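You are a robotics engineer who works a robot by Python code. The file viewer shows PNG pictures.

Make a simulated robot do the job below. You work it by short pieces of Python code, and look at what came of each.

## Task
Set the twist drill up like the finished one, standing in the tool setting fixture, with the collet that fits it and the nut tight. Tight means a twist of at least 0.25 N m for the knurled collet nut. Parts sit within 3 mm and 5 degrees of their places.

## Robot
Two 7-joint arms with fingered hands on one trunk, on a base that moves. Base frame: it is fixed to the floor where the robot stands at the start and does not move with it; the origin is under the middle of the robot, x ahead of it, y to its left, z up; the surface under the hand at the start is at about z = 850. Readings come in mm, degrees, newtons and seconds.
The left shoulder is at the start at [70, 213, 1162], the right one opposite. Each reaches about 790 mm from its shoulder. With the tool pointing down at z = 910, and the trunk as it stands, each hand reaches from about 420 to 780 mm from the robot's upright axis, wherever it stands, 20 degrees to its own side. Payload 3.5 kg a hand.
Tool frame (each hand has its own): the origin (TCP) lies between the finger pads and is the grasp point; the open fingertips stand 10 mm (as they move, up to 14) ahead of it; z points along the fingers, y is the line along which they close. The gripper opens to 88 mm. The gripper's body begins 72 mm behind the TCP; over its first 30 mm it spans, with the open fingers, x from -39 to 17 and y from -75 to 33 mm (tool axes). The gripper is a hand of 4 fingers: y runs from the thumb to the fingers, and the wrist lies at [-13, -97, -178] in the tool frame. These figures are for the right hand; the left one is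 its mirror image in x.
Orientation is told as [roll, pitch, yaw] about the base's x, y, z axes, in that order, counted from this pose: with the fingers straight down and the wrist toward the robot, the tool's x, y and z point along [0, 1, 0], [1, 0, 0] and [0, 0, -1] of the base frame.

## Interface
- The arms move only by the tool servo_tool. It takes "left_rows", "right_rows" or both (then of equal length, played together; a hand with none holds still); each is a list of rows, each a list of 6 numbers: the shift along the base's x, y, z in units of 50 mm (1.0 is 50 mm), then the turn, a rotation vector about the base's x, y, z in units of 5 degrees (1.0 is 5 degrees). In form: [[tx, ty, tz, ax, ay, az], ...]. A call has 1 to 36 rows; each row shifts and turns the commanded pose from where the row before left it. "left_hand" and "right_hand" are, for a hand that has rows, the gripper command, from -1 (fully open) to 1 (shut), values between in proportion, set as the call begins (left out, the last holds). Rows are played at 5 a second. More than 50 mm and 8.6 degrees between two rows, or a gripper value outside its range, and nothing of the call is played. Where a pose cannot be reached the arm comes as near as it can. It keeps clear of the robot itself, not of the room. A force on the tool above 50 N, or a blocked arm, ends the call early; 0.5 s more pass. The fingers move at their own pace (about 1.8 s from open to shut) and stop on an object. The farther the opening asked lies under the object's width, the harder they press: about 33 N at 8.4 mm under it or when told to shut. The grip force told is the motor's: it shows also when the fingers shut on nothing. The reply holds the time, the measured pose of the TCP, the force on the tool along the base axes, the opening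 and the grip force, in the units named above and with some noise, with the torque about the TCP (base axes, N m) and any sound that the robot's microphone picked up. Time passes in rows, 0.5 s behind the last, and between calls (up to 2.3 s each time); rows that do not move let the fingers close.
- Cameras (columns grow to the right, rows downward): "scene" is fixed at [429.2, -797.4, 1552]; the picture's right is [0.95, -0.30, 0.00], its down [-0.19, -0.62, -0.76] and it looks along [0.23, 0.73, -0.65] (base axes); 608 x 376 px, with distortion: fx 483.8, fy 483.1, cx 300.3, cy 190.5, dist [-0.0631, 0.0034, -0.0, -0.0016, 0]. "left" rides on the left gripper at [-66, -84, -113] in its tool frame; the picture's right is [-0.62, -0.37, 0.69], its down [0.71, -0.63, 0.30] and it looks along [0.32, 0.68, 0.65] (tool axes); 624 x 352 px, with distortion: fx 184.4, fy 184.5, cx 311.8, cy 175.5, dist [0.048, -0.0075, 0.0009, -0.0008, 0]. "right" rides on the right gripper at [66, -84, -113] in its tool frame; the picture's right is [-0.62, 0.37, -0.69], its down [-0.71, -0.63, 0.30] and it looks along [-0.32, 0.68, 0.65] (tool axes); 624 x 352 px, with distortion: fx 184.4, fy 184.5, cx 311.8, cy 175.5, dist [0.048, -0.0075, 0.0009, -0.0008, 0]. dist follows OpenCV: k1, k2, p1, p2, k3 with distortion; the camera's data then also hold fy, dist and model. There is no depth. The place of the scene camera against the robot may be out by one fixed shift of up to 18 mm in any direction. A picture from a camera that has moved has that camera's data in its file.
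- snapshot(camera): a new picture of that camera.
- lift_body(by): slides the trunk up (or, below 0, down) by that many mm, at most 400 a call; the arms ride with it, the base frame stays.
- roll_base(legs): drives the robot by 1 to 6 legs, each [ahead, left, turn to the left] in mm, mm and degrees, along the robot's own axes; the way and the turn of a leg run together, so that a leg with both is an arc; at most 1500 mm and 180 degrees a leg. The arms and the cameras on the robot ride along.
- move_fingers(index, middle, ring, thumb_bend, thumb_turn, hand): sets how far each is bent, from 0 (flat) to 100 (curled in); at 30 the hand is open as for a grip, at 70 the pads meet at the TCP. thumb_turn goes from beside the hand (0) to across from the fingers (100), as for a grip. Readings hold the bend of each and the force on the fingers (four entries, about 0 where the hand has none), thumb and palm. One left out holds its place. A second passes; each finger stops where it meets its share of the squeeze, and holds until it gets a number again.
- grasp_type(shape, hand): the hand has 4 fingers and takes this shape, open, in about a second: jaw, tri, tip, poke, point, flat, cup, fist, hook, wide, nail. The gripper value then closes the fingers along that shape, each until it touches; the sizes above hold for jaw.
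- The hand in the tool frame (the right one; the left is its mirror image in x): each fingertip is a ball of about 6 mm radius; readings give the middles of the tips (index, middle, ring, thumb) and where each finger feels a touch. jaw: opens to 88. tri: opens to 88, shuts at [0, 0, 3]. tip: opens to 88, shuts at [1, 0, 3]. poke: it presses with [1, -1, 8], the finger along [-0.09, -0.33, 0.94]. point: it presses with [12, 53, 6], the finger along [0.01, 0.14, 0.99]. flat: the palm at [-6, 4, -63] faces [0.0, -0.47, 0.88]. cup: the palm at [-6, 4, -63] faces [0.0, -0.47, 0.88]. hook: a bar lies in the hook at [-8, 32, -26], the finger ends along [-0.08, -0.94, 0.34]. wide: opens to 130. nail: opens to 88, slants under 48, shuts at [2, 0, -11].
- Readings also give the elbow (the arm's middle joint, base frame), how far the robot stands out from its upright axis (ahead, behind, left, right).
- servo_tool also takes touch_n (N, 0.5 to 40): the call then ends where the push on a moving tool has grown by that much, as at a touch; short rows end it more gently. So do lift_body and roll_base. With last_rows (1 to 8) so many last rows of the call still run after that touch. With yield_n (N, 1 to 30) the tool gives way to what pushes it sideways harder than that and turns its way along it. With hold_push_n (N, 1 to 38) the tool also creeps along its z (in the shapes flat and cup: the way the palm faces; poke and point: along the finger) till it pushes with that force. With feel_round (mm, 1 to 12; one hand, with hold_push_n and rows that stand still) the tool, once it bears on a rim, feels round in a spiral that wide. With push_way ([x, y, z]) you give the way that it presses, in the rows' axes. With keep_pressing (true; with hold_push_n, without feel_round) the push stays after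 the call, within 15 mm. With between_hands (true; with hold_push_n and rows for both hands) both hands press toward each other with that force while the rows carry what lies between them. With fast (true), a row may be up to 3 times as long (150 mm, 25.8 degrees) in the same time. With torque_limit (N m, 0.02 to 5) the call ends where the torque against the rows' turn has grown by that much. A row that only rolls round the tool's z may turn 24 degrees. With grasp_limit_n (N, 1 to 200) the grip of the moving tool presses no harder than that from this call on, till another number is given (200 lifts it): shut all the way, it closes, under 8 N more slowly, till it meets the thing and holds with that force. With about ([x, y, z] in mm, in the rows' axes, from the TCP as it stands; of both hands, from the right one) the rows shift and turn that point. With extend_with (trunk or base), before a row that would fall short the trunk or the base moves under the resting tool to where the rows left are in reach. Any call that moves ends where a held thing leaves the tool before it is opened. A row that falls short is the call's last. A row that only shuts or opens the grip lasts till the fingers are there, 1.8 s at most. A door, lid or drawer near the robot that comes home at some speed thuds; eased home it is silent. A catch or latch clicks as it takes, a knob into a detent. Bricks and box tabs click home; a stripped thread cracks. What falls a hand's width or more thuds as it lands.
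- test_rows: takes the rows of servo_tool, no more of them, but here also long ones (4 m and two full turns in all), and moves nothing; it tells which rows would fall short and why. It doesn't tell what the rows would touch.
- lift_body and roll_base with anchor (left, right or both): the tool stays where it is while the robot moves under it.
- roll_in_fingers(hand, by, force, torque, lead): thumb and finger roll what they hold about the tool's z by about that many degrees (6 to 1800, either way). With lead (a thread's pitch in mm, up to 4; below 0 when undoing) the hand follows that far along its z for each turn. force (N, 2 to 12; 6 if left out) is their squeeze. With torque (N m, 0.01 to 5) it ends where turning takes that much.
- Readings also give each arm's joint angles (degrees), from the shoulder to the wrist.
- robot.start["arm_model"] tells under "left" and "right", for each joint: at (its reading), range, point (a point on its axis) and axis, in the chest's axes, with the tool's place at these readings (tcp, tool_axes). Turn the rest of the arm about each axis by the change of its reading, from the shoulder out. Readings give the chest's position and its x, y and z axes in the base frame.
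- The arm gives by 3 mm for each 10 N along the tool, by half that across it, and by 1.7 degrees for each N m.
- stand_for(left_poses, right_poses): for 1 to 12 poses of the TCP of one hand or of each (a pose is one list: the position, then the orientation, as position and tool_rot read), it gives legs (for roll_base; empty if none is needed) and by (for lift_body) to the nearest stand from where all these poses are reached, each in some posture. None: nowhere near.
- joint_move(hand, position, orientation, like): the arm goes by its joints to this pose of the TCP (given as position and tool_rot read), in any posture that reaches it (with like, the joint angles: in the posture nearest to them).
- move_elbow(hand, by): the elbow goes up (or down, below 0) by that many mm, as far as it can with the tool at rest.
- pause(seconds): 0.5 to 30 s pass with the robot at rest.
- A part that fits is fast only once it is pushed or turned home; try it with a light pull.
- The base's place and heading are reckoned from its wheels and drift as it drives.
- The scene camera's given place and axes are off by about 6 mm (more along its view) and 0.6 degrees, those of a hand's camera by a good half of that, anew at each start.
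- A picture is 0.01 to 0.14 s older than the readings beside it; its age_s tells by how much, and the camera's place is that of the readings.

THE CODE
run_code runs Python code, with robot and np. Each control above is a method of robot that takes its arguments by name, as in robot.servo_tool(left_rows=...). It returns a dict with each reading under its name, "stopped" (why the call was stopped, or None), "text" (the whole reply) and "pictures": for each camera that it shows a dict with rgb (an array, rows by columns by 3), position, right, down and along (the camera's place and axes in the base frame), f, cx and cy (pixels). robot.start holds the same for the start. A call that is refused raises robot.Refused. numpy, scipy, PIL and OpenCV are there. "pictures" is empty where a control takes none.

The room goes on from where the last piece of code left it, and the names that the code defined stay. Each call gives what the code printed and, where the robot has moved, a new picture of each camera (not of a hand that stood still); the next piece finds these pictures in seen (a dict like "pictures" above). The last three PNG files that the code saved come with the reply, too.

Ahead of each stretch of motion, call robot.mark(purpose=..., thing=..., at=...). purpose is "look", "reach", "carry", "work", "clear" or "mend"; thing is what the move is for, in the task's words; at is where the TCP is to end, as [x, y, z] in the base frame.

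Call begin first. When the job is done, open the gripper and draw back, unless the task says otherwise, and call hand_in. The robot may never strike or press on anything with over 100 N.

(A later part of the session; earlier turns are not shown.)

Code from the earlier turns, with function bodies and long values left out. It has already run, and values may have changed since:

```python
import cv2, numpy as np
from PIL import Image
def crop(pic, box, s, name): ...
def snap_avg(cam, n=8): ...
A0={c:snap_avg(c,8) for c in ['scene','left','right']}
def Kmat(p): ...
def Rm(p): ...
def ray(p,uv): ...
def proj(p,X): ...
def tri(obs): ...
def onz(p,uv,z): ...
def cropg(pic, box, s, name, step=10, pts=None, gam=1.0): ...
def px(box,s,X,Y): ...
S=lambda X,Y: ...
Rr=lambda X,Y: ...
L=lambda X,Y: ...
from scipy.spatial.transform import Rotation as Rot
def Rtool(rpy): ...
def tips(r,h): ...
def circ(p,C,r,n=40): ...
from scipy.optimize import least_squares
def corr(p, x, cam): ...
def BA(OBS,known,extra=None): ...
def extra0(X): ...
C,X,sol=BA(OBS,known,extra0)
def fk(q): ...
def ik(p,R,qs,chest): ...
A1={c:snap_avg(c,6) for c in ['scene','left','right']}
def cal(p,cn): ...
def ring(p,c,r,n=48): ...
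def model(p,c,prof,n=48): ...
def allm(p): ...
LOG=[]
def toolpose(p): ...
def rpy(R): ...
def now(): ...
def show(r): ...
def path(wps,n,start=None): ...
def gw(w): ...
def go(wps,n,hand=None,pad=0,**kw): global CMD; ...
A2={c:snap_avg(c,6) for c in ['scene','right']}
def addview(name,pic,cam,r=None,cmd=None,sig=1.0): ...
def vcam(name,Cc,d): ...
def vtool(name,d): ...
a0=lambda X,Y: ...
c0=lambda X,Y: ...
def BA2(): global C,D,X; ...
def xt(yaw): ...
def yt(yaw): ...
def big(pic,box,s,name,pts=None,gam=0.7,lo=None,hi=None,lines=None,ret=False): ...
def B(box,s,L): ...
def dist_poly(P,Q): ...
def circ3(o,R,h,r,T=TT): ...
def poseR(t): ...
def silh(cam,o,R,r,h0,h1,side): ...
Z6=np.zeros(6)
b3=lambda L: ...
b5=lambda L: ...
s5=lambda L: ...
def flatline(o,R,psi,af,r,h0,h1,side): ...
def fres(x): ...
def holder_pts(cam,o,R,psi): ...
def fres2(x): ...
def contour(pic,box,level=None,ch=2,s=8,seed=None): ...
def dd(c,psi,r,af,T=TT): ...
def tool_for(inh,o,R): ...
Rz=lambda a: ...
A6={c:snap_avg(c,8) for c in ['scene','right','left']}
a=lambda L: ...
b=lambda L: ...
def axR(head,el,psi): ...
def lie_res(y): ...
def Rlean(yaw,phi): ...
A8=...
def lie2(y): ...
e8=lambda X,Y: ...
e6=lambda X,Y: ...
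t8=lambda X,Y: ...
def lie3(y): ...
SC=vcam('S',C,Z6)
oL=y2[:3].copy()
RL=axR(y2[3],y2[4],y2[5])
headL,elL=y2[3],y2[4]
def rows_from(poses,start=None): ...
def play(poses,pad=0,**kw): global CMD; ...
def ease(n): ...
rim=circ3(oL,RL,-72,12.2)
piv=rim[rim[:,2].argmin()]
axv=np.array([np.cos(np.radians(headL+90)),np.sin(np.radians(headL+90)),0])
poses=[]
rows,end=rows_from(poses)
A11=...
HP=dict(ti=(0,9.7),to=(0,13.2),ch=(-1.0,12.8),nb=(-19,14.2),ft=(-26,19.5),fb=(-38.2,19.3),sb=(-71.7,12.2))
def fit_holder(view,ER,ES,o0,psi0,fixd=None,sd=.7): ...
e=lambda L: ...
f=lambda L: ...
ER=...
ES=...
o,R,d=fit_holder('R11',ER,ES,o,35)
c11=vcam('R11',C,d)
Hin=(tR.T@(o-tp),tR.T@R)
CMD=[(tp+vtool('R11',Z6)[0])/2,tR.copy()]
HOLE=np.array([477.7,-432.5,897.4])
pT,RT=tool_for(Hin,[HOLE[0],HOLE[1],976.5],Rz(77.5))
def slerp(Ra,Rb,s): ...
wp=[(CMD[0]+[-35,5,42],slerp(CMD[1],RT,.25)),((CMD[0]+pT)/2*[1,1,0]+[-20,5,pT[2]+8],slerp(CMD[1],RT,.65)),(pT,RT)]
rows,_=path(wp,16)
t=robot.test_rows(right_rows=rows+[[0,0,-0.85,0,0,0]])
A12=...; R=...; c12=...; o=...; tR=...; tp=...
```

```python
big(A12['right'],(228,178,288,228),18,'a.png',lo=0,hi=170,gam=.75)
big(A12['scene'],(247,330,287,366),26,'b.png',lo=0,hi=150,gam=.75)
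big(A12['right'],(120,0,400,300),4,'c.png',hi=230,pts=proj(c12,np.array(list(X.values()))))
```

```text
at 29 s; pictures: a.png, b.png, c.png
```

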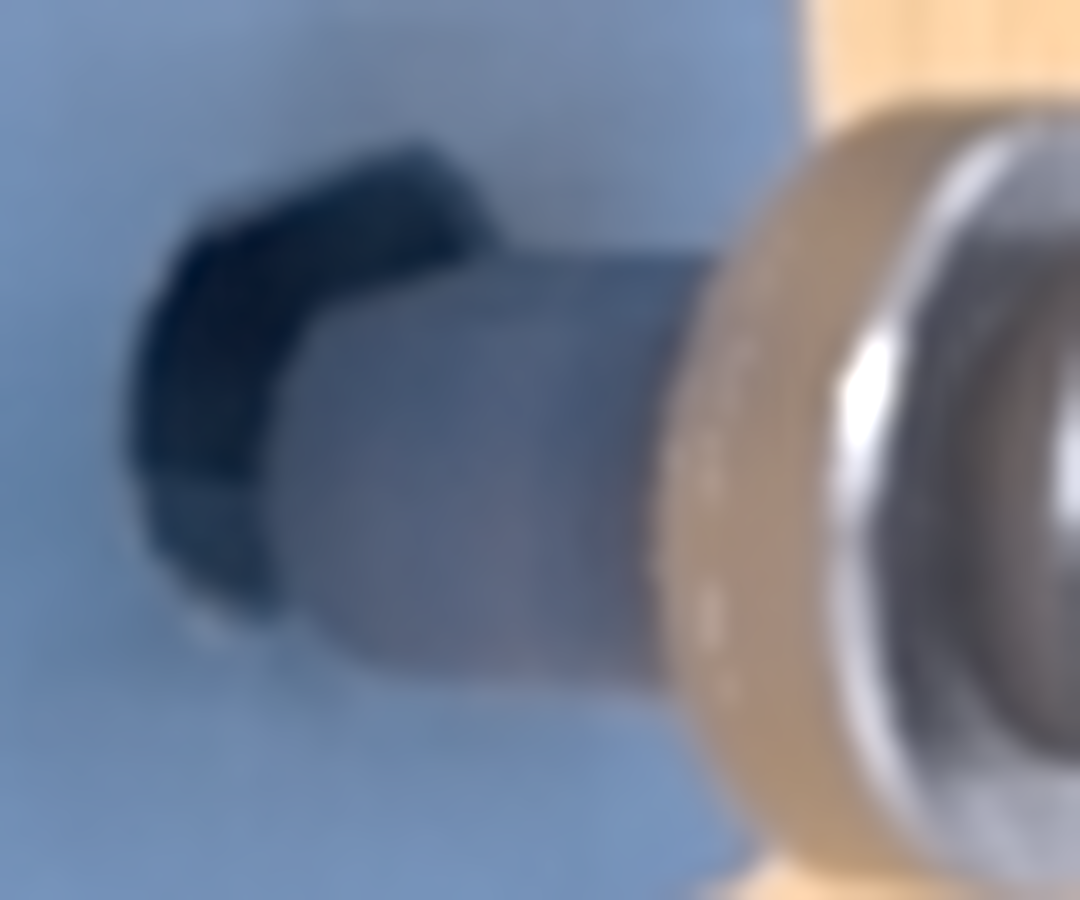

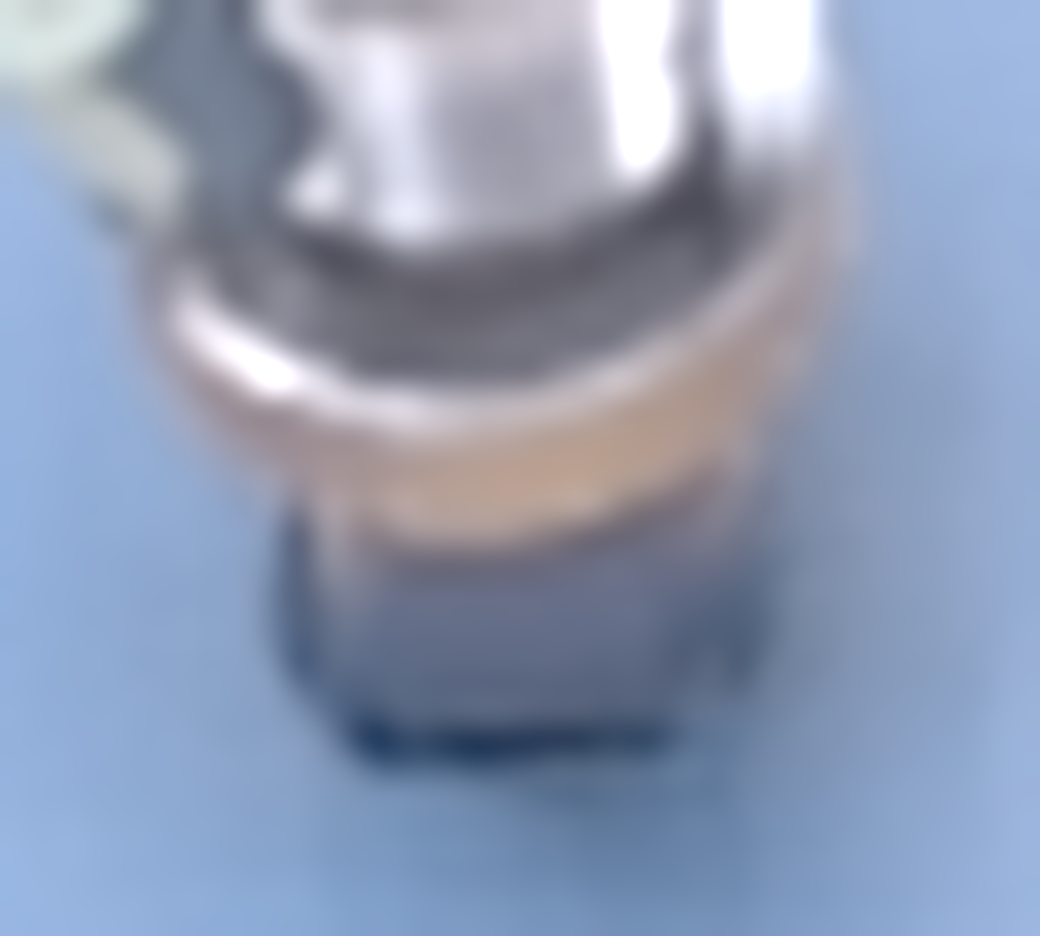

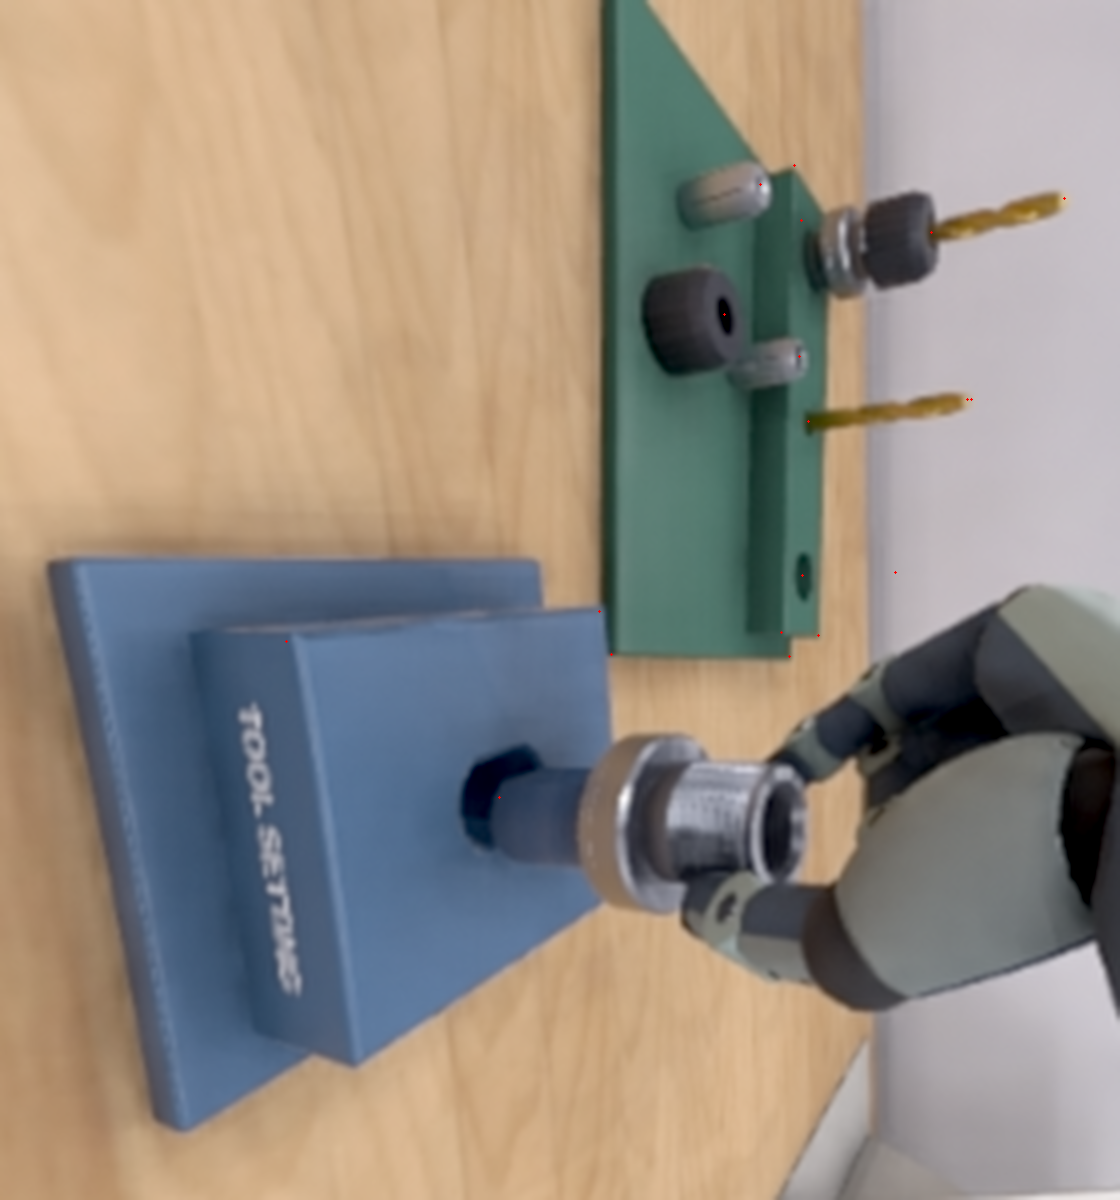

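```python
def seg(o,R,psi,h):
    return np.linspace(flatline(o,R,psi,9.8,12.2,h,h,-1)[0],flatline(o,R,psi,9.8,12.2,h,h,1)[0],3)
def fit_h2(view,ER,ES,HR,KP,o0,psi0):
    def res(y):
        o=y[:3]; R=poseR(y[3:5]); c=vcam(view,C,y[6:12]); r=[y[6:9]/1.2,y[9:12]/.2,[(y[5]-psi0)/6],[(y[12]+71.7)/.7]]
        for cam,E in ((c,ER),(SC,ES)):
            for k,P_,sg in E:
                if k=='sb': Q=proj(cam,circ3(o,R,y[12],12.2))
                elif k in HP: Q=proj(cam,circ3(o,R,*HP[k]))
                elif k[0]=='sil': Q=min([silh(cam,o,R,k[1],20,-100,sd_) for sd_ in(-1,1)],key=lambda Q:np.abs(dist_poly(P_,Q)).sum())
                elif k[0]=='flat': Q=proj(cam,flatline(o,R,y[5]+k[1],9.8,12.2,-20,-100,k[2]))
                elif k[0]=='fbot': Q=proj(cam,seg(o,R,y[5]+k[1],y[12]))
                r.append(dist_poly(P_,Q)/sg)
        r.append(dist_poly(HR,proj(c,dd(HOLE,76.7,13.05,10.6)))/.3)
        for n,uv in KP.items(): r.append((proj(c,X[n])[0]-uv)/.8)
        return np.concatenate(r)
    s=least_squares(res,np.r_[o0,0,0,psi0,np.zeros(6),-71.7],loss='soft_l1'); y=s.x
    J=s.jac; sd=np.sqrt(np.diag(np.linalg.inv(J.T@J)))
    print('cost',s.cost,'o',y[:3],'tilt',y[3:5],'psi',y[5],'d',y[6:12],'hb',y[12],'sd',sd[:6]); print(np.round(s.fun[8:],1))
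    R=poseR(y[3:5])@Rz(y[5]); print('shank end - hole',y[:3]+R[:,2]*y[12]-HOLE)
    return y[:3].copy(),R,y[6:12].copy()
cs=contour(A0['scene'],(252,340,284,366))[::6]
s=least_squares(lambda y:dist_poly(cs,proj(SC,dd([y[0],y[1],897.4],76.7,y[2],y[3]))),[477.5,-432,13,10.5]); print(s.x); HOLE=np.r_[s.x[:2],897.4]
e=lambda L:B((215,165),10,L); e2=lambda L:B((228,178),18,L); f=lambda L:B((235,300),14,L); f2=lambda L:B((247,330),26,L); k4=lambda X_,Y_: px((120,0),4,X_,Y_)
ER=[('ti',e([(962,440),(968,380),(995,320),(1020,302),(970,520)]),.5),('to',e([(1075,380),(1060,300),(1065,470),(1010,258)]),.6),('ch',e([(938,430),(945,360),(970,295),(945,510)]),.8),
(('sil',13.4),e([(850,250),(950,252)]),.4),('ft',e([(603,400),(612,330),(645,255),(690,205),(608,500),(635,580),(680,625)]),.6),('fb',e([(492,440),(503,350),(535,270),(590,205),(500,520),(530,590)]),.4),
(('sil',19.5),e([(660,184),(720,184)]),.4),(('sil',19.5),e([(620,622),(690,634)]),.4),
('sb',e2([(265,470),(275,390),(300,325),(280,580),(330,645),(390,675)]),.3),(('fbot',0),e2([(330,305),(400,280),(470,258)]),.3),(('flat',0,-1),e2([(520,253),(700,257)]),.3),(('sil',12.2),e2([(480,687),(650,695)]),.3)]
ES=[('ti',f([(305,330),(330,270),(410,240),(490,265),(520,320),(490,385),(410,415),(335,390)]),.5),('to',f([(275,320),(310,240),(410,203),(500,230),(550,320)]),.4),
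('ft',f2([(200,330),(270,378),(420,418),(560,400),(680,345),(790,250)]),.4),('fb',f2([(180,380),(270,470),(400,540),(500,545),(620,515),(740,440),(820,320)]),.4),
(('fbot',180),f2([(420,728),(520,722),(640,715)]),.3),(('sil',12.2),f2([(312,520),(322,640)]),.3)]
HR=e2([(128,430),(140,340),(180,255),(250,205),(340,170),(420,140),(470,190),(500,235),(150,545),(200,600),(260,622)])
KP=dict(railhole=k4(803,577),nut=k4(726,315),fixFL=k4(604,608),fixNL=k4(291,636),railNL=k4(793,170),railFR=k4(818,635))
o,R,d=fit_h2('R12',ER,ES,HR,KP,o,77)
c12=vcam('R12',C,d); tp,tR=vtool('R12',d); Hin=(tR.T@(o-tp),tR.T@R); print(tp,CMD[0],Hin, 'pinch mid in holder',Hin[1].T@(np.array([-0.2,1.5,2.3])-Hin[0]))
big(A12['right'],(215,165,335,255),10,'a.png',hi=220,pts=np.vstack([holder_pts(c12,o,R,0),proj(c12,dd(HOLE,76.7,13.05,10.6))]))
big(A12['scene'],(235,300,300,370),14,'b.png',hi=220,pts=np.vstack([holder_pts(SC,o,R,0),proj(SC,dd(HOLE,76.7,13.05,10.6))]))
```

```text
[ 477.82 -432.55   13.03   10.41]
cost 49.67532137894815 o [ 477.64 -431.43  974.93] tilt [-3.76  0.04] psi 74.55525458382998 d [-0.19 -0.65 -2.19  0.12 -0.19  0.17] hb -70.07416105751604 sd [0.28 0.28 0.36 0.27 0.33 1.95]
[-0.6 -0.5 -0.6  0.5  0.8 -0.5 -0.  -1.4  0.8 -1.1 -0.8 -0.5 -1.2  1.2  1.4  1.2  1.8  1.4  0.7  0.9  0.8  0.2 -0.4 -1.  -1.4 -1.   0.8  2.5 -0.2 -0.1  0.1
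 -0.5 -0.5  0.1  0.7  0.2 -0.5 -0.2 -0.6  0.1  0.3 -1.4 -1.1 -0.2  1.7  0.8  0.7 -0.   0.5  1.9  2.4  2.   1.3  0.1  1.7  1.5  0.9  1.4  0.9  0.8  0.5 -0.1
 -0.4  0.3 -0.8 -1.3  0.3  0.3 -0.  -0.2 -0.6 -0.  -0.3 -0.7 -0.8 -0.1  0.1 -0.2 -0.9  0.8  2.   4.7  4.3  5.3  1.5  1.3  4.2  0.5 -0.4  0.5 -0.5 -0.1  0.5
  0.7  0.6  0.9 -1.3  0.8  0.3]
shank end - hole [-0.22 -3.47  7.61]
[ 476.35 -434.31  966.88] [ 475.22 -433.52  969.01] (array([-1.48,  2.09, -8.26]), array([[ 0.79,  0.47, -0.39],
       [ 0.52, -0.85,  0.02],
       [-0.32, -0.23, -0.92]])) pinch mid in holder [ -2.72  -1.27 -10.22]
at 29 s; pictures: a.png, b.png
```

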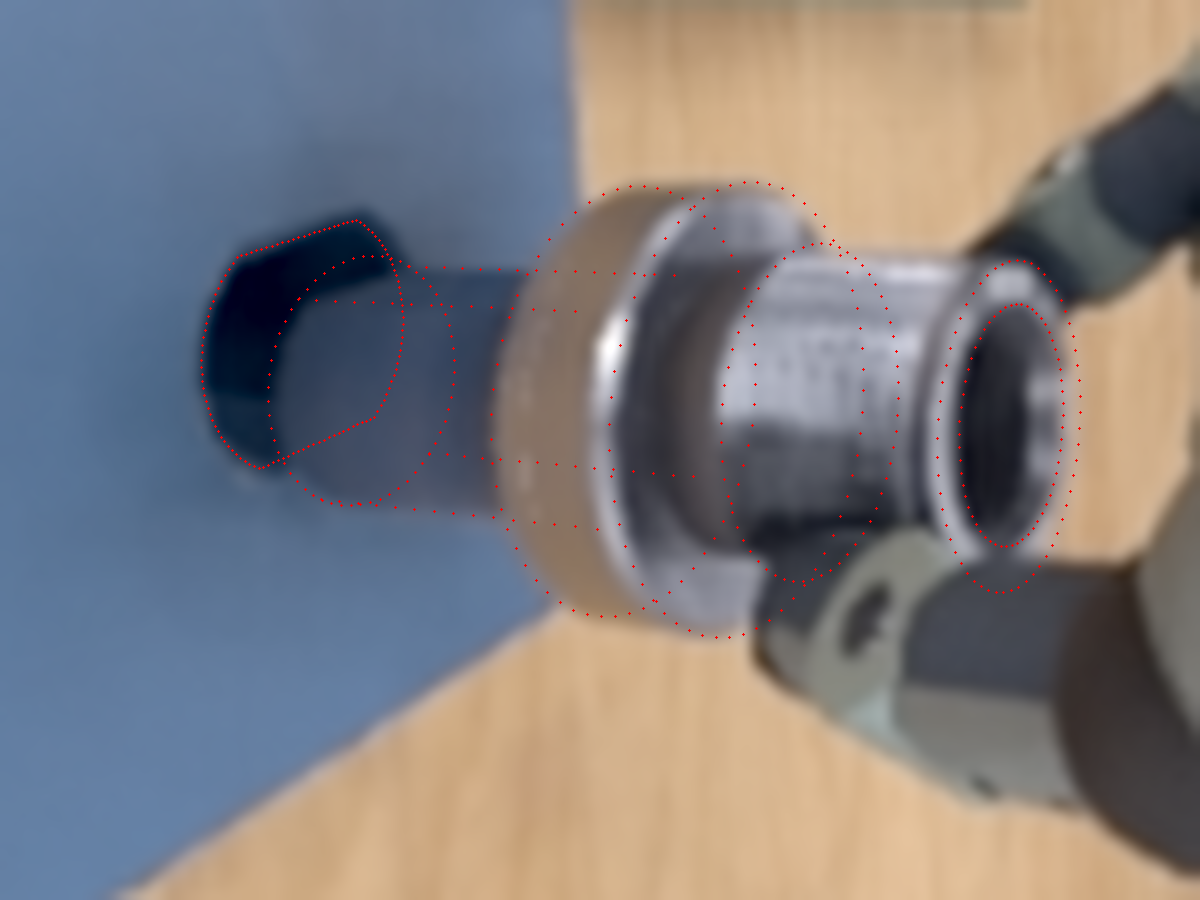

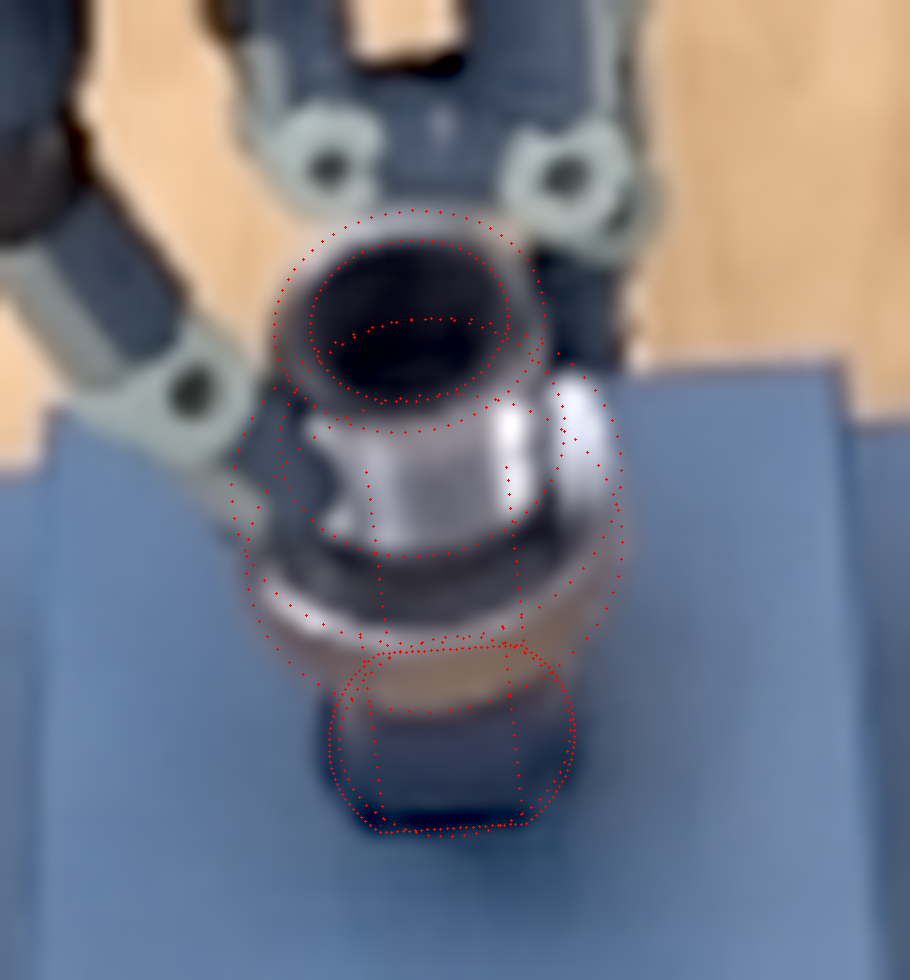

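```python
CMD=[tp.copy(),tR.copy()]
end=o+R[:,2]*-70.5
Q=Rz(2.0); p1=end+Q@(CMD[0]-end)+[0.2,3.1,0]; R1=Q@CMD[1]
poses=[(CMD[0]+(p1-CMD[0])*.5+[0,0,-1],slerp(CMD[1],R1,.5)),(p1+[0,0,-2.5],R1)]+[(p1+[0,0,-z],R1) for z in (4,6,8,10,12,14)]
robot.mark(purpose="carry",thing="tool holder",at=[476,-435,927])
r=play(poses,touch_n=2.5)
A13={c:snap_avg(c,6) for c in ['scene','right']}
big(A13['right'],(215,165,335,255),9,'a.png',hi=220)
big(A13['scene'],(235,300,300,370),12,'b.png',hi=220)
```

```text
t 30.9 stop None | cam-tcp [ 476.86 -431.25  954.73] [-26.85  -0.43  17.64] | read [476.7, -430.1, 954.2] [-26.8, -0.5, 17.6]
 F [0.1, 0.2, -2.5] T [0.02, 0.04, 0.0] w 23.2 grip 9.9 ff [8.5, 0.1, 0.0, 0.0, 8.5, 0.1]
 tips [[0.4, 19.5, 3.3], [-6.8, -2.3, -48.9], [-20.5, -4.5, -54.6], [0.0, -13.7, 2.2]] q [143.7, 8.8, -49.0, 138.5, -45.0, 29.6, -73.0]
 >> right_touch: [[0.9, 16.5, 2.5], -, -, [0.9, -10.6, 2.2]]
 >> right joints allow a turn about the tool's z of: [20.0, -150.0]
at 31 s; pictures: scene, right, a.png, b.png
```

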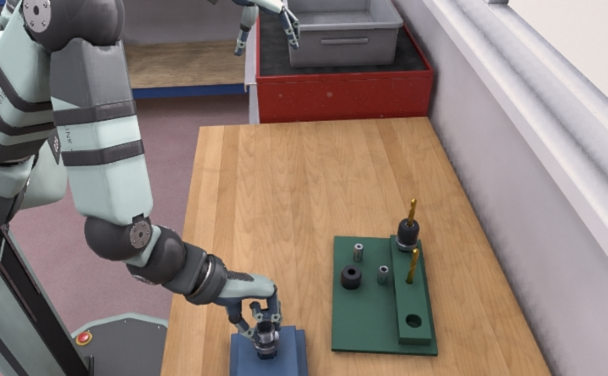

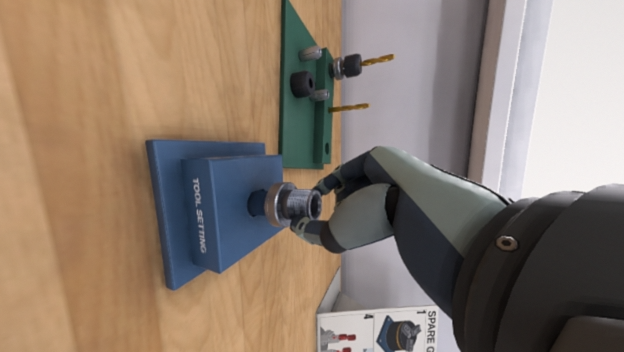

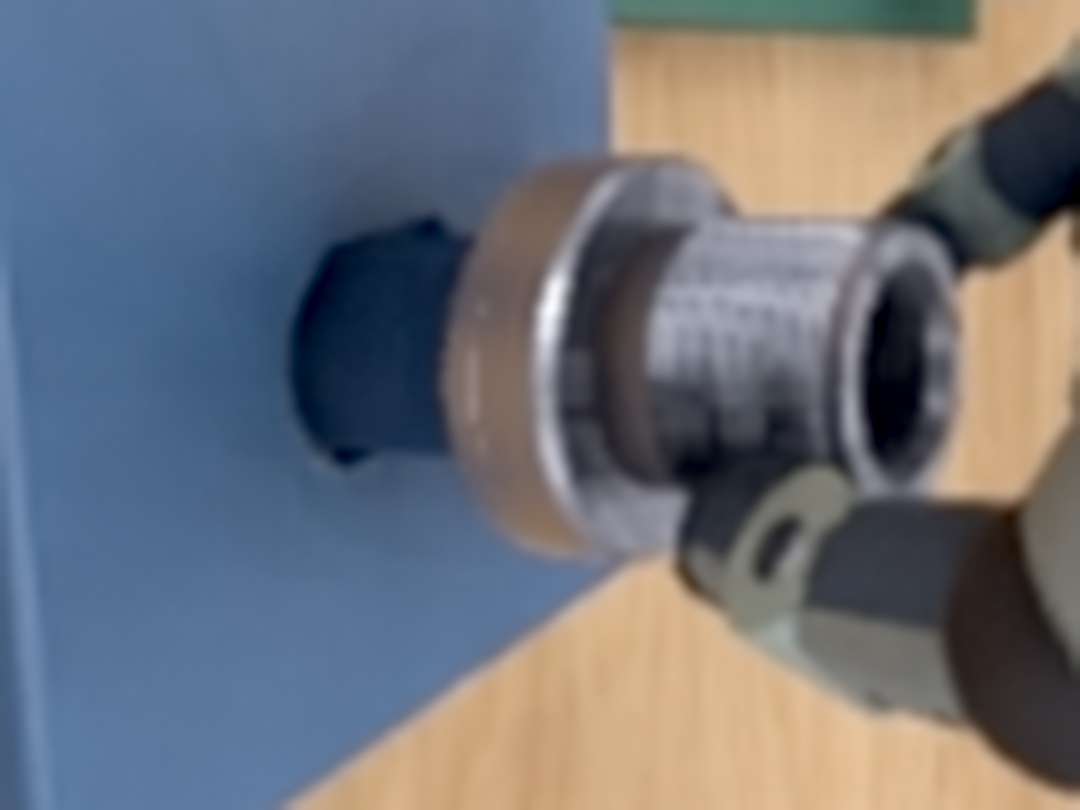

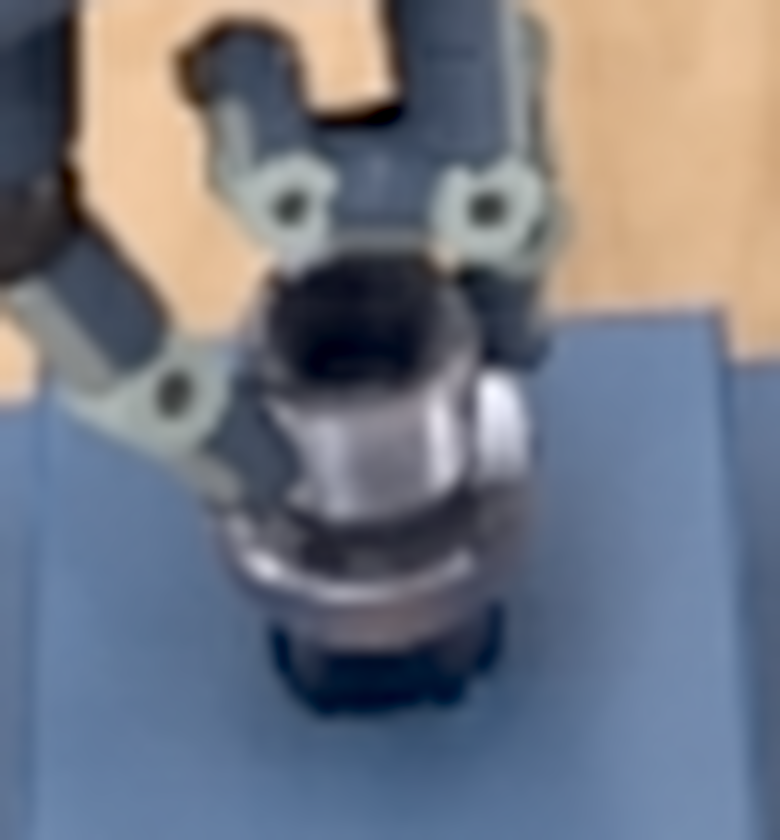

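```python
p0=CMD[0].copy(); Rk=CMD[1].copy()
poses=[(p0+np.array([-1,-3.8,0])*min(1,z/12)+[0,0,-z],Rk) for z in (3,6,9,12,16,20,23,25,26.5,28,29.5)]
r=play(poses,touch_n=5)
A14={c:snap_avg(c,6) for c in ['scene','right']}; r14=r
big(A14['right'],(215,165,335,255),9,'a.png',hi=220)
big(A14['scene'],(235,300,300,370),12,'b.png',hi=220)
```

```text
t 33.7 stop stopped in row 11 (right hand): the force on the tool changed by as much as was asked; the commanded pose now lies on the row's line, as far along as the tool got | cam-tcp [ 475.32 -433.67  928.65] [-26.92  -0.43  17.66] | read [476.3, -434.7, 929.4] [-26.8, -0.5, 17.6]
 F [1.4, 0.0, -1.1] T [-0.01, -0.03, 0.03] w 22.8 grip 9.8 ff [9.4, 0.1, 0.0, 0.0, 8.7, 0.0]
 tips [[0.0, 17.9, 2.8], [-6.8, -2.3, -48.9], [-20.5, -4.5, -54.6], [-0.8, -15.1, 2.0]] q [139.5, 13.3, -46.8, 137.0, -45.7, 33.7, -76.1]
 >> right_touch: [[-0.2, 14.5, 3.0], -, -, [0.0, -11.0, 1.1]]
 >> right joints allow a turn about the tool's z of: [20.0, -150.0]
 >> stopped in row 11 (right hand): the force on the tool changed by as much as was asked; the commanded pose now lies on the row's line, as far along as the tool got
at 34 s; pictures: scene, right, a.png, b.png
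```

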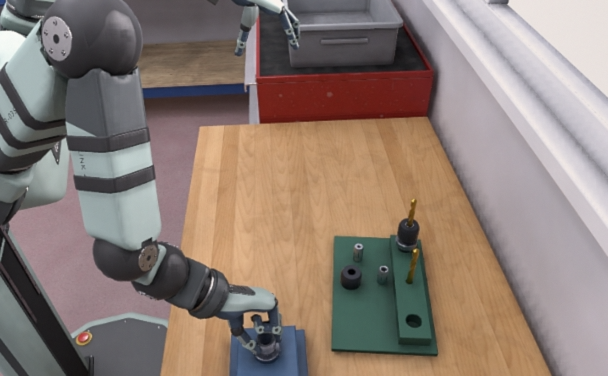

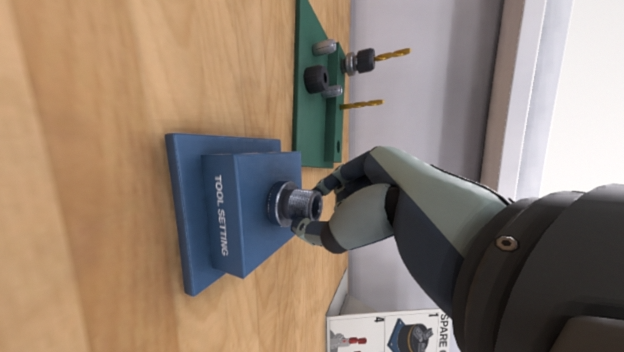

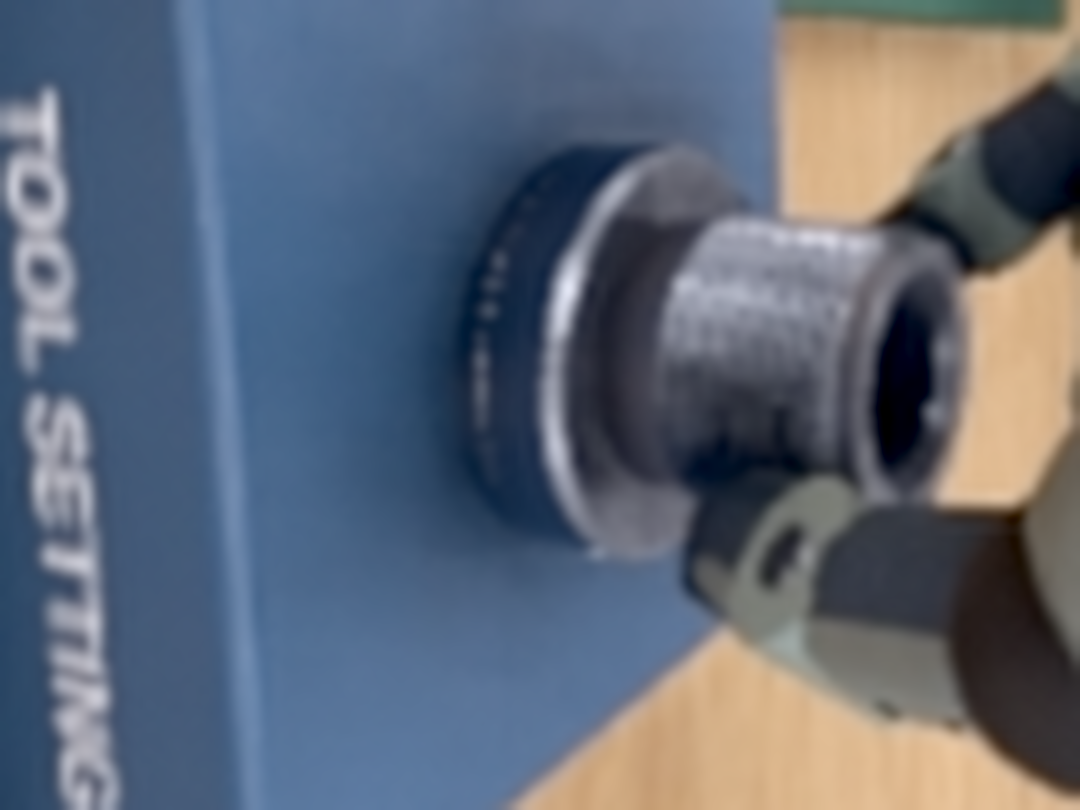

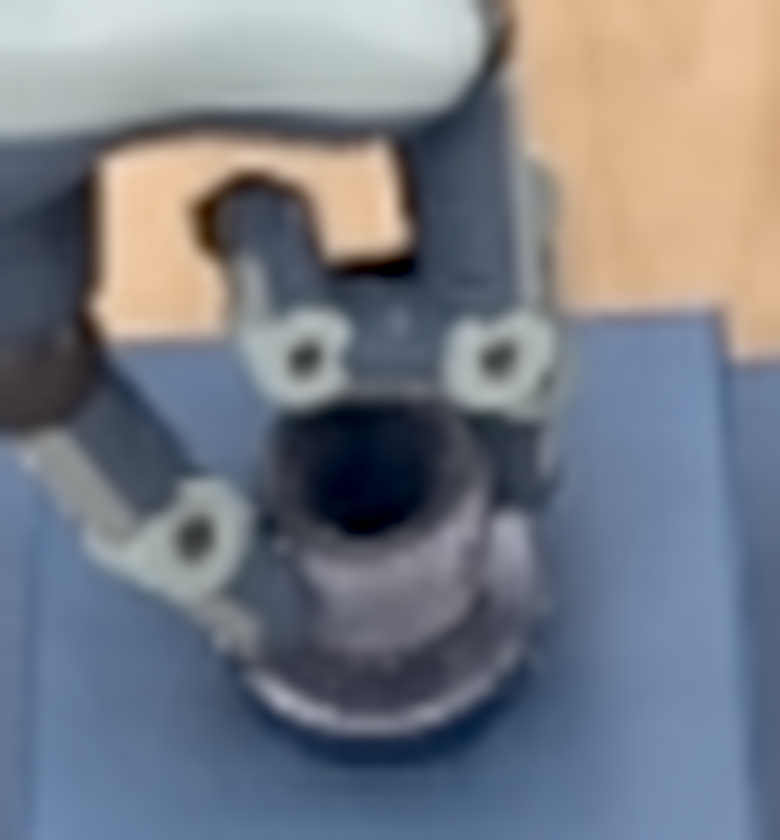

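```python
cams={v:vcam(v,C,D[v]) for v in ('R2','R6','R8')}; pics={'R2':A2['right'],'R6':A6['right'],'R8':A8['right']}
def colm(c,o): return model(c,o,[(o[2],7.2),(o[2],6.0),(o[2]-4,9),(856.3,7.5)],40)
ims=[]
for v,box in (('R2',(112,172,162,222)),('R6',(102,95,152,145)),('R8',(82,118,132,168))):
    ims.append(np.vstack([big(pics[v],box,9,None,ret=True),big(pics[v],box,9,None,pts=colm(cams[v],X['colB']),ret=True)]))
Image.fromarray(np.hstack(ims)).save('a.png')
def drm(c):
    R=np.eye(3); ax_=X['drillapex']-X['drillbase']; ax_/=np.linalg.norm(ax_); R=Rot.align_vectors([ax_],[[0,0,1]])[0].as_matrix()
    P_=[]
    for sd_ in(-1,1):
        for h in np.arange(0,80,8): P_.append(silh(c,X['drillbase'],R,5,h,h+6.4,sd_))
    return np.vstack(P_)
ims=[]
for v,box in (('R2',(185,110,245,205)),('R6',(145,20,205,115)),('R8',(105,40,165,135))):
    ims.append(big(pics[v],box,8,None,pts=drm(cams[v]),ret=True))
Image.fromarray(np.hstack(ims)).save('b.png')
ims=[]
for v,pic,box in (('L1',A1['left'],(475,70,535,140)),('S',A0['scene'],(345,232,405,302))):
    c=vcam(v,C,D[v]); ims.append(big(pic,box,12,None,pts=np.vstack([ring(c,X['colA']-[0,0,1],2.5,20),ring(c,X['colB']-[0,0,1],5,30)]),ret=True))
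Image.fromarray(np.hstack(ims)).save('c.png')
```

```text
at 34 s; pictures: a.png, b.png, c.png
```

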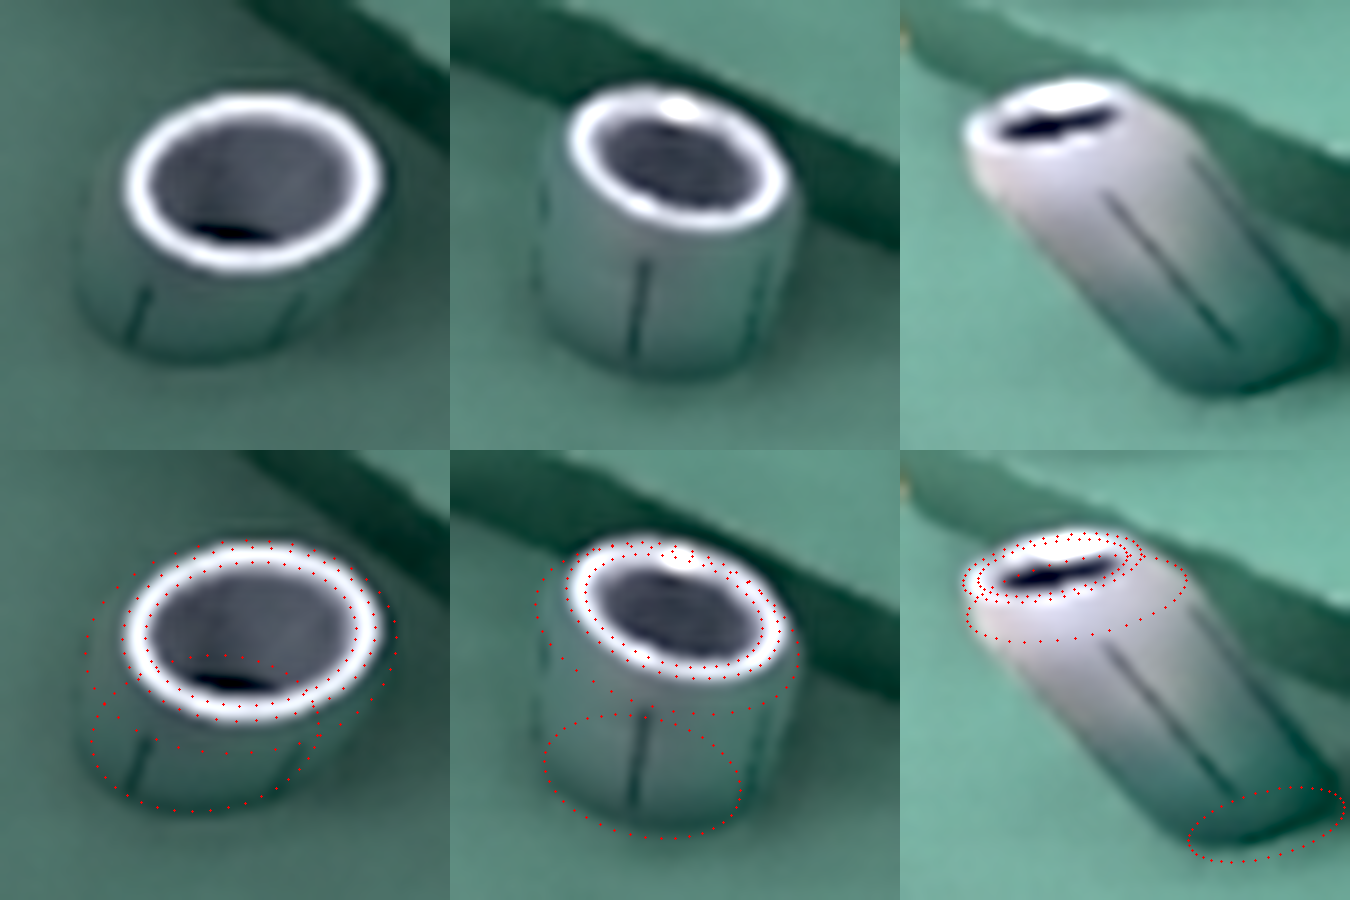

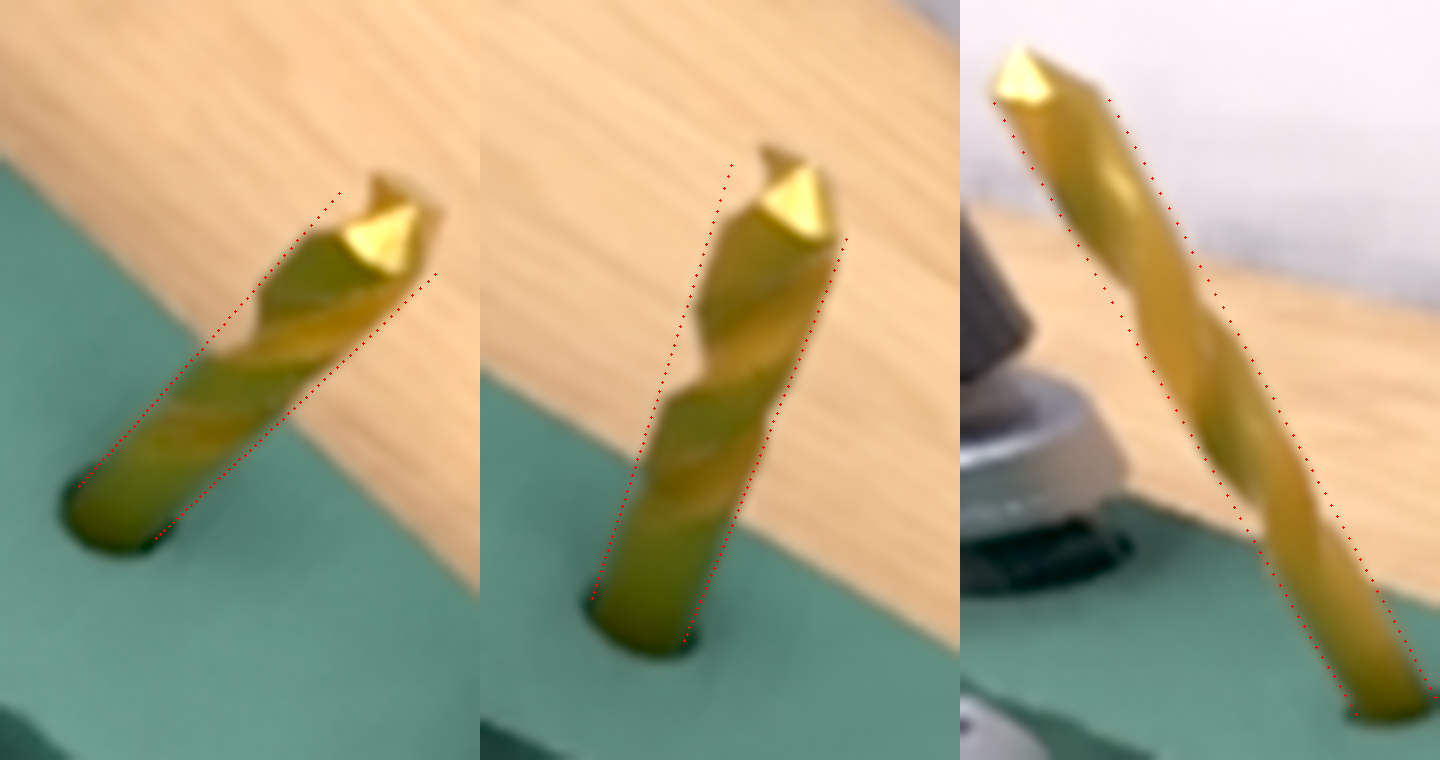

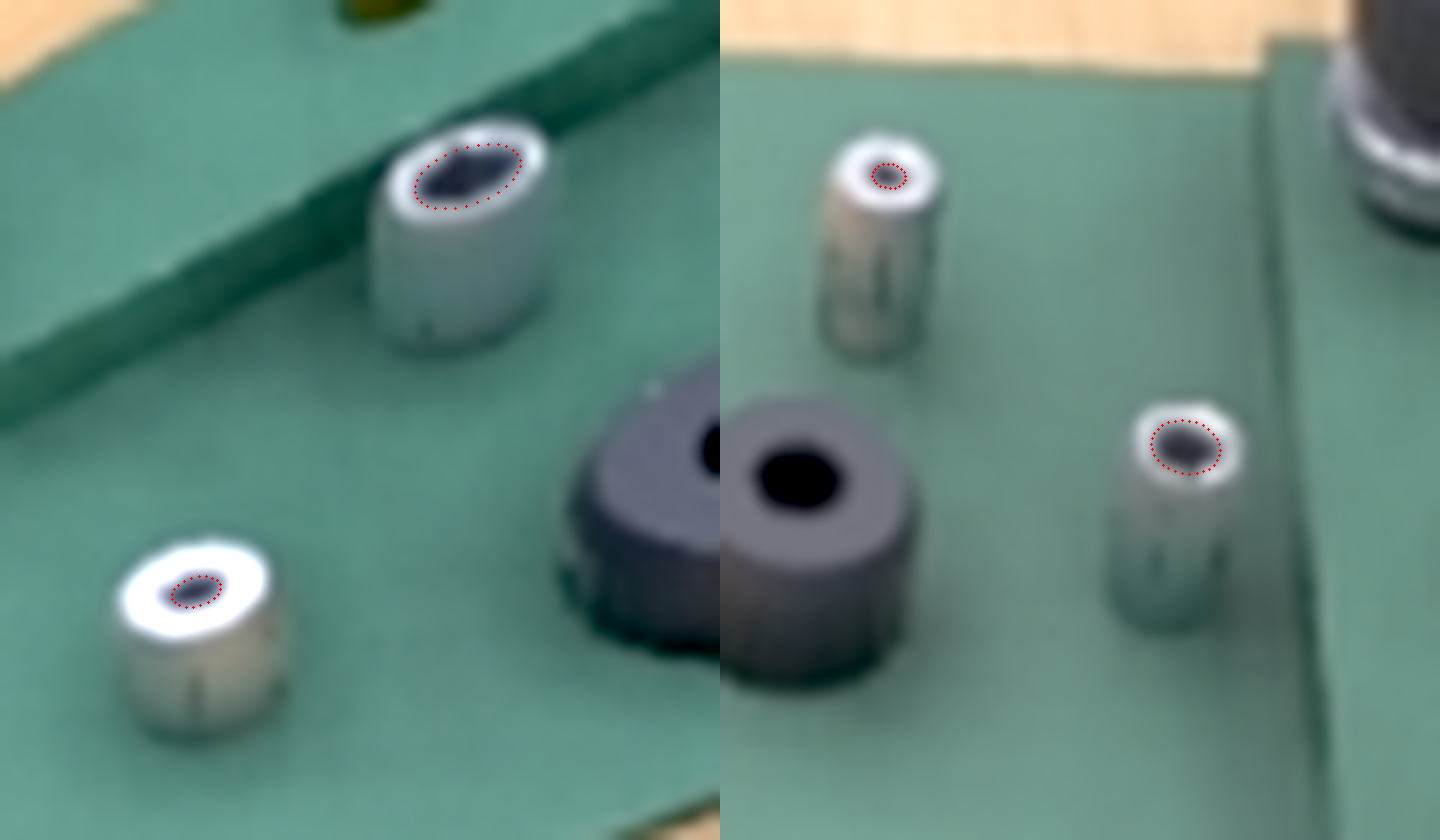

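```python
tpa=np.mean([LOG[-1][1],r14['right_position']],0); CMD=[tpa,LOG[-1][2]]
Rc=Rlean(17,-24)
PIN=np.array([0.0,0.0,3.0])
pinC=np.array([X['colB'][0],X['colB'][1],887.2]); pC=pinC-Rc@PIN; preC=pC+[0,0,24]
robot.mark(purpose="clear",thing="tool holder",at=(CMD[0]+[0,0,30]).round().tolist())
r=robot.servo_tool(right_rows=[[0]*6]*2,right_hand=gw(40)); show(r)
robot.mark(purpose="reach",thing="collet",at=preC.round().tolist())
wp=[(CMD[0]+[3,5,26],CMD[1]),(CMD[0]+[70,35,36],CMD[1]),(preC+[-35,-8,22],Rc),(preC,Rc)]
rows,end=path(wp,15); print(np.abs(rows).max(0))
t=robot.test_rows(right_rows=rows+[[0,0,-0.5,0,0,0]]); print(t['text'])
if 'every row is in reach' in t['text'] and r['right_width']>35:
    r=go(wp,15,hand=gw(34))
    A15={c:snap_avg(c,6) for c in ['scene','right']}; r15=r
    addview('R15',A15['right'],'right',r15,CMD[0],sig=.8); c15=vcam('R15',C,Z6); tp,tR=vtool('R15',Z6)
    tps=[tp+tR@t_ for t_ in np.array(r['right_fingertips'])[[0,3]]]
    big(A15['right'],(230,130,380,270),8,'a.png',hi=230,pts=np.vstack([colm(c15,X['colB']),proj(c15,np.array(list(X.values())))]+[circ(c15,t_,5.5,24) for t_ in tps]))
    big(A15['scene'],(345,225,425,300),12,'b.png',hi=230,pts=np.vstack([colm(SC,X['colB'])]+[circ(SC,t_,5.5,24) for t_ in tps]))
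    big(A15['scene'],(240,315,295,370),14,'c.png',hi=230,pts=holder_pts(SC,np.r_[HOLE[:2],935.6],Rz(76.7),0))
```

```text
t 35.3 stop None | cam-tcp [ 477.22 -434.33  929.55] [-26.95  -0.38  17.76] | read [475.8, -433.8, 929.1] [-26.8, -0.5, 17.6]
 F [-0.1, -0.1, 0.0] T [0.0, -0.02, -0.01] w 40.7 grip 0.1 ff [0.1, 0.0, 0.1, 0.0, 0.1, 0.1]
 tips [[-0.1, 26.6, 3.3], [-6.8, -3.6, -40.4], [-21.3, -6.1, -46.8], [0.2, -25.6, 2.4]] q [139.3, 13.4, -46.7, 136.9, -45.7, 33.7, -76.0]
 >> right_mean force: [0.41, 0.14, -0.04]
 >> right joints allow a turn about the tool's z of: [20.0, -150.0]
[0.51 0.23 0.26 0.14 0.07 0.03]
every row is in reach
right fingertips at the last pose, as now bent (base frame): [[736.0, -327.0, 886.0], [705.0, -325.0, 928.0], [705.0, -336.0, 940.0], [686.0, -342.0, 887.0]]
t 38.8 stop None | cam-tcp [ 712.13 -334.41  912.61] [-23.81   0.1   17.18] | read [711.0, -333.8, 912.7] [-23.8, 0.0, 17.1]
 F [-0.6, 0.3, 0.3] T [0.01, 0.0, 0.01] w 33.4 grip 0.0 ff [0.0, 0.0, 0.0, 0.0, 0.1, 0.0]
 tips [[-0.6, 23.4, 3.4], [-6.8, -3.5, -38.9], [-21.0, -6.2, -46.2], [0.1, -23.3, 2.8]] q [121.3, -8.6, -24.8, 90.1, -15.5, 10.0, -18.0]
 >> right joints allow a turn about the tool's z of: [130.0, -80.0]
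Traceback (most recent call last):
  File "code39", line 17, in <module>
    big(A15['right'],(230,130,380,270),8,'a.png',hi=230,pts=np.vstack([colm(c15,X['colB']),proj(c15,np.array(list(X.values())))]+[circ(c15,t_,5.5,24) for t_ in tps]))
    ~~~^^^^^^^^^^^^^^^^^^^^^^^^^^^^^^^^^^^^^^^^^^^^^^^^^^^^^^^^^^^^^^^^^^^^^^^^^^^^^^^^^^^^^^^^^^^^^^^^^^^^^^^^^^^^^^^^^^^^^^^^^^^^^^^^^^^^^^^^^^^^^^^^^^^^^^^^^^^^^^^
  File "code17", line 8, in big
    for u,v in pts: cv2.circle(im,(int(round((u-x0+.5)*s)),int(round((v-y0+.5)*s))),1,(255,0,0),-1)
                    ~~~~~~~~~~^^^^^^^^^^^^^^^^^^^^^^^^^^^^^^^^^^^^^^^^^^^^^^^^^^^^^^^^^^^^^^^^^^^^^
cv2.error: OpenCV(4.12.0) :-1: error: (-5:Bad argument) in function 'circle'
> Overload resolution failed:
>  - Can't parse 'center'. Sequence item with index 1 has a wrong type
>  - Can't parse 'center'. Sequence item with index 1 has a wrong type
at 39 s; pictures: scene, right
```

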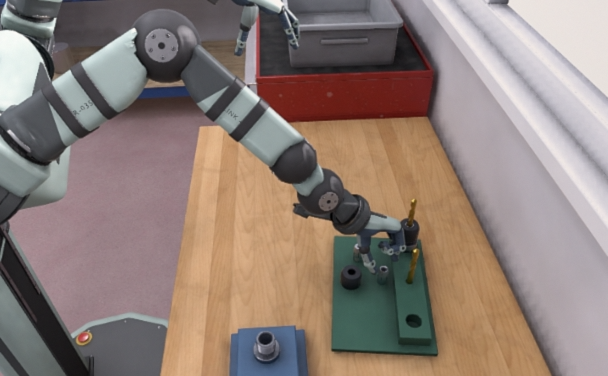

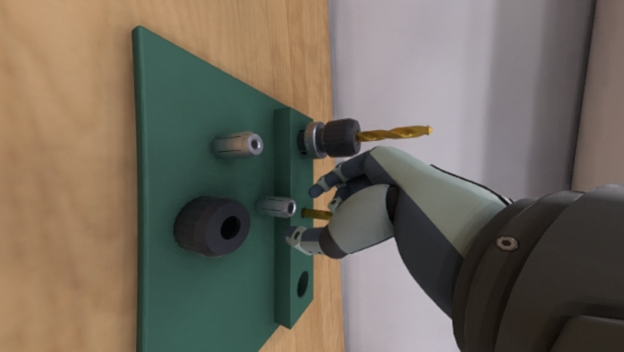

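```python
_big=big
def big(pic,box,s,name,pts=None,**k):
    if pts is not None: pts=pts[(np.abs(pts)<2000).all(1)]
    return _big(pic,box,s,name,pts=pts,**k)
def colm(c,o): return model(c,o,[(o[2],7.2),(o[2],5.6),(o[2]-4,8.9),(o[2]-34.5,8.9)],40)
big(A15['right'],(200,110,350,270),7,'a.png',hi=230,pts=np.vstack([colm(c15,X['colB']),colm(c15,X['colA']),proj(c15,np.array(list(X.values())))]+[circ(c15,t_,5.5,24) for t_ in tps]))
big(A15['scene'],(345,225,425,300),12,'b.png',hi=230,pts=np.vstack([colm(SC,X['colB'])]+[circ(SC,t_,5.5,24) for t_ in tps]))
big(A15['scene'],(240,315,295,370),14,'c.png',hi=230,pts=holder_pts(SC,np.r_[HOLE[:2],935.6],Rz(76.7),0))
```

```text
at 39 s; pictures: a.png, b.png, c.png
```

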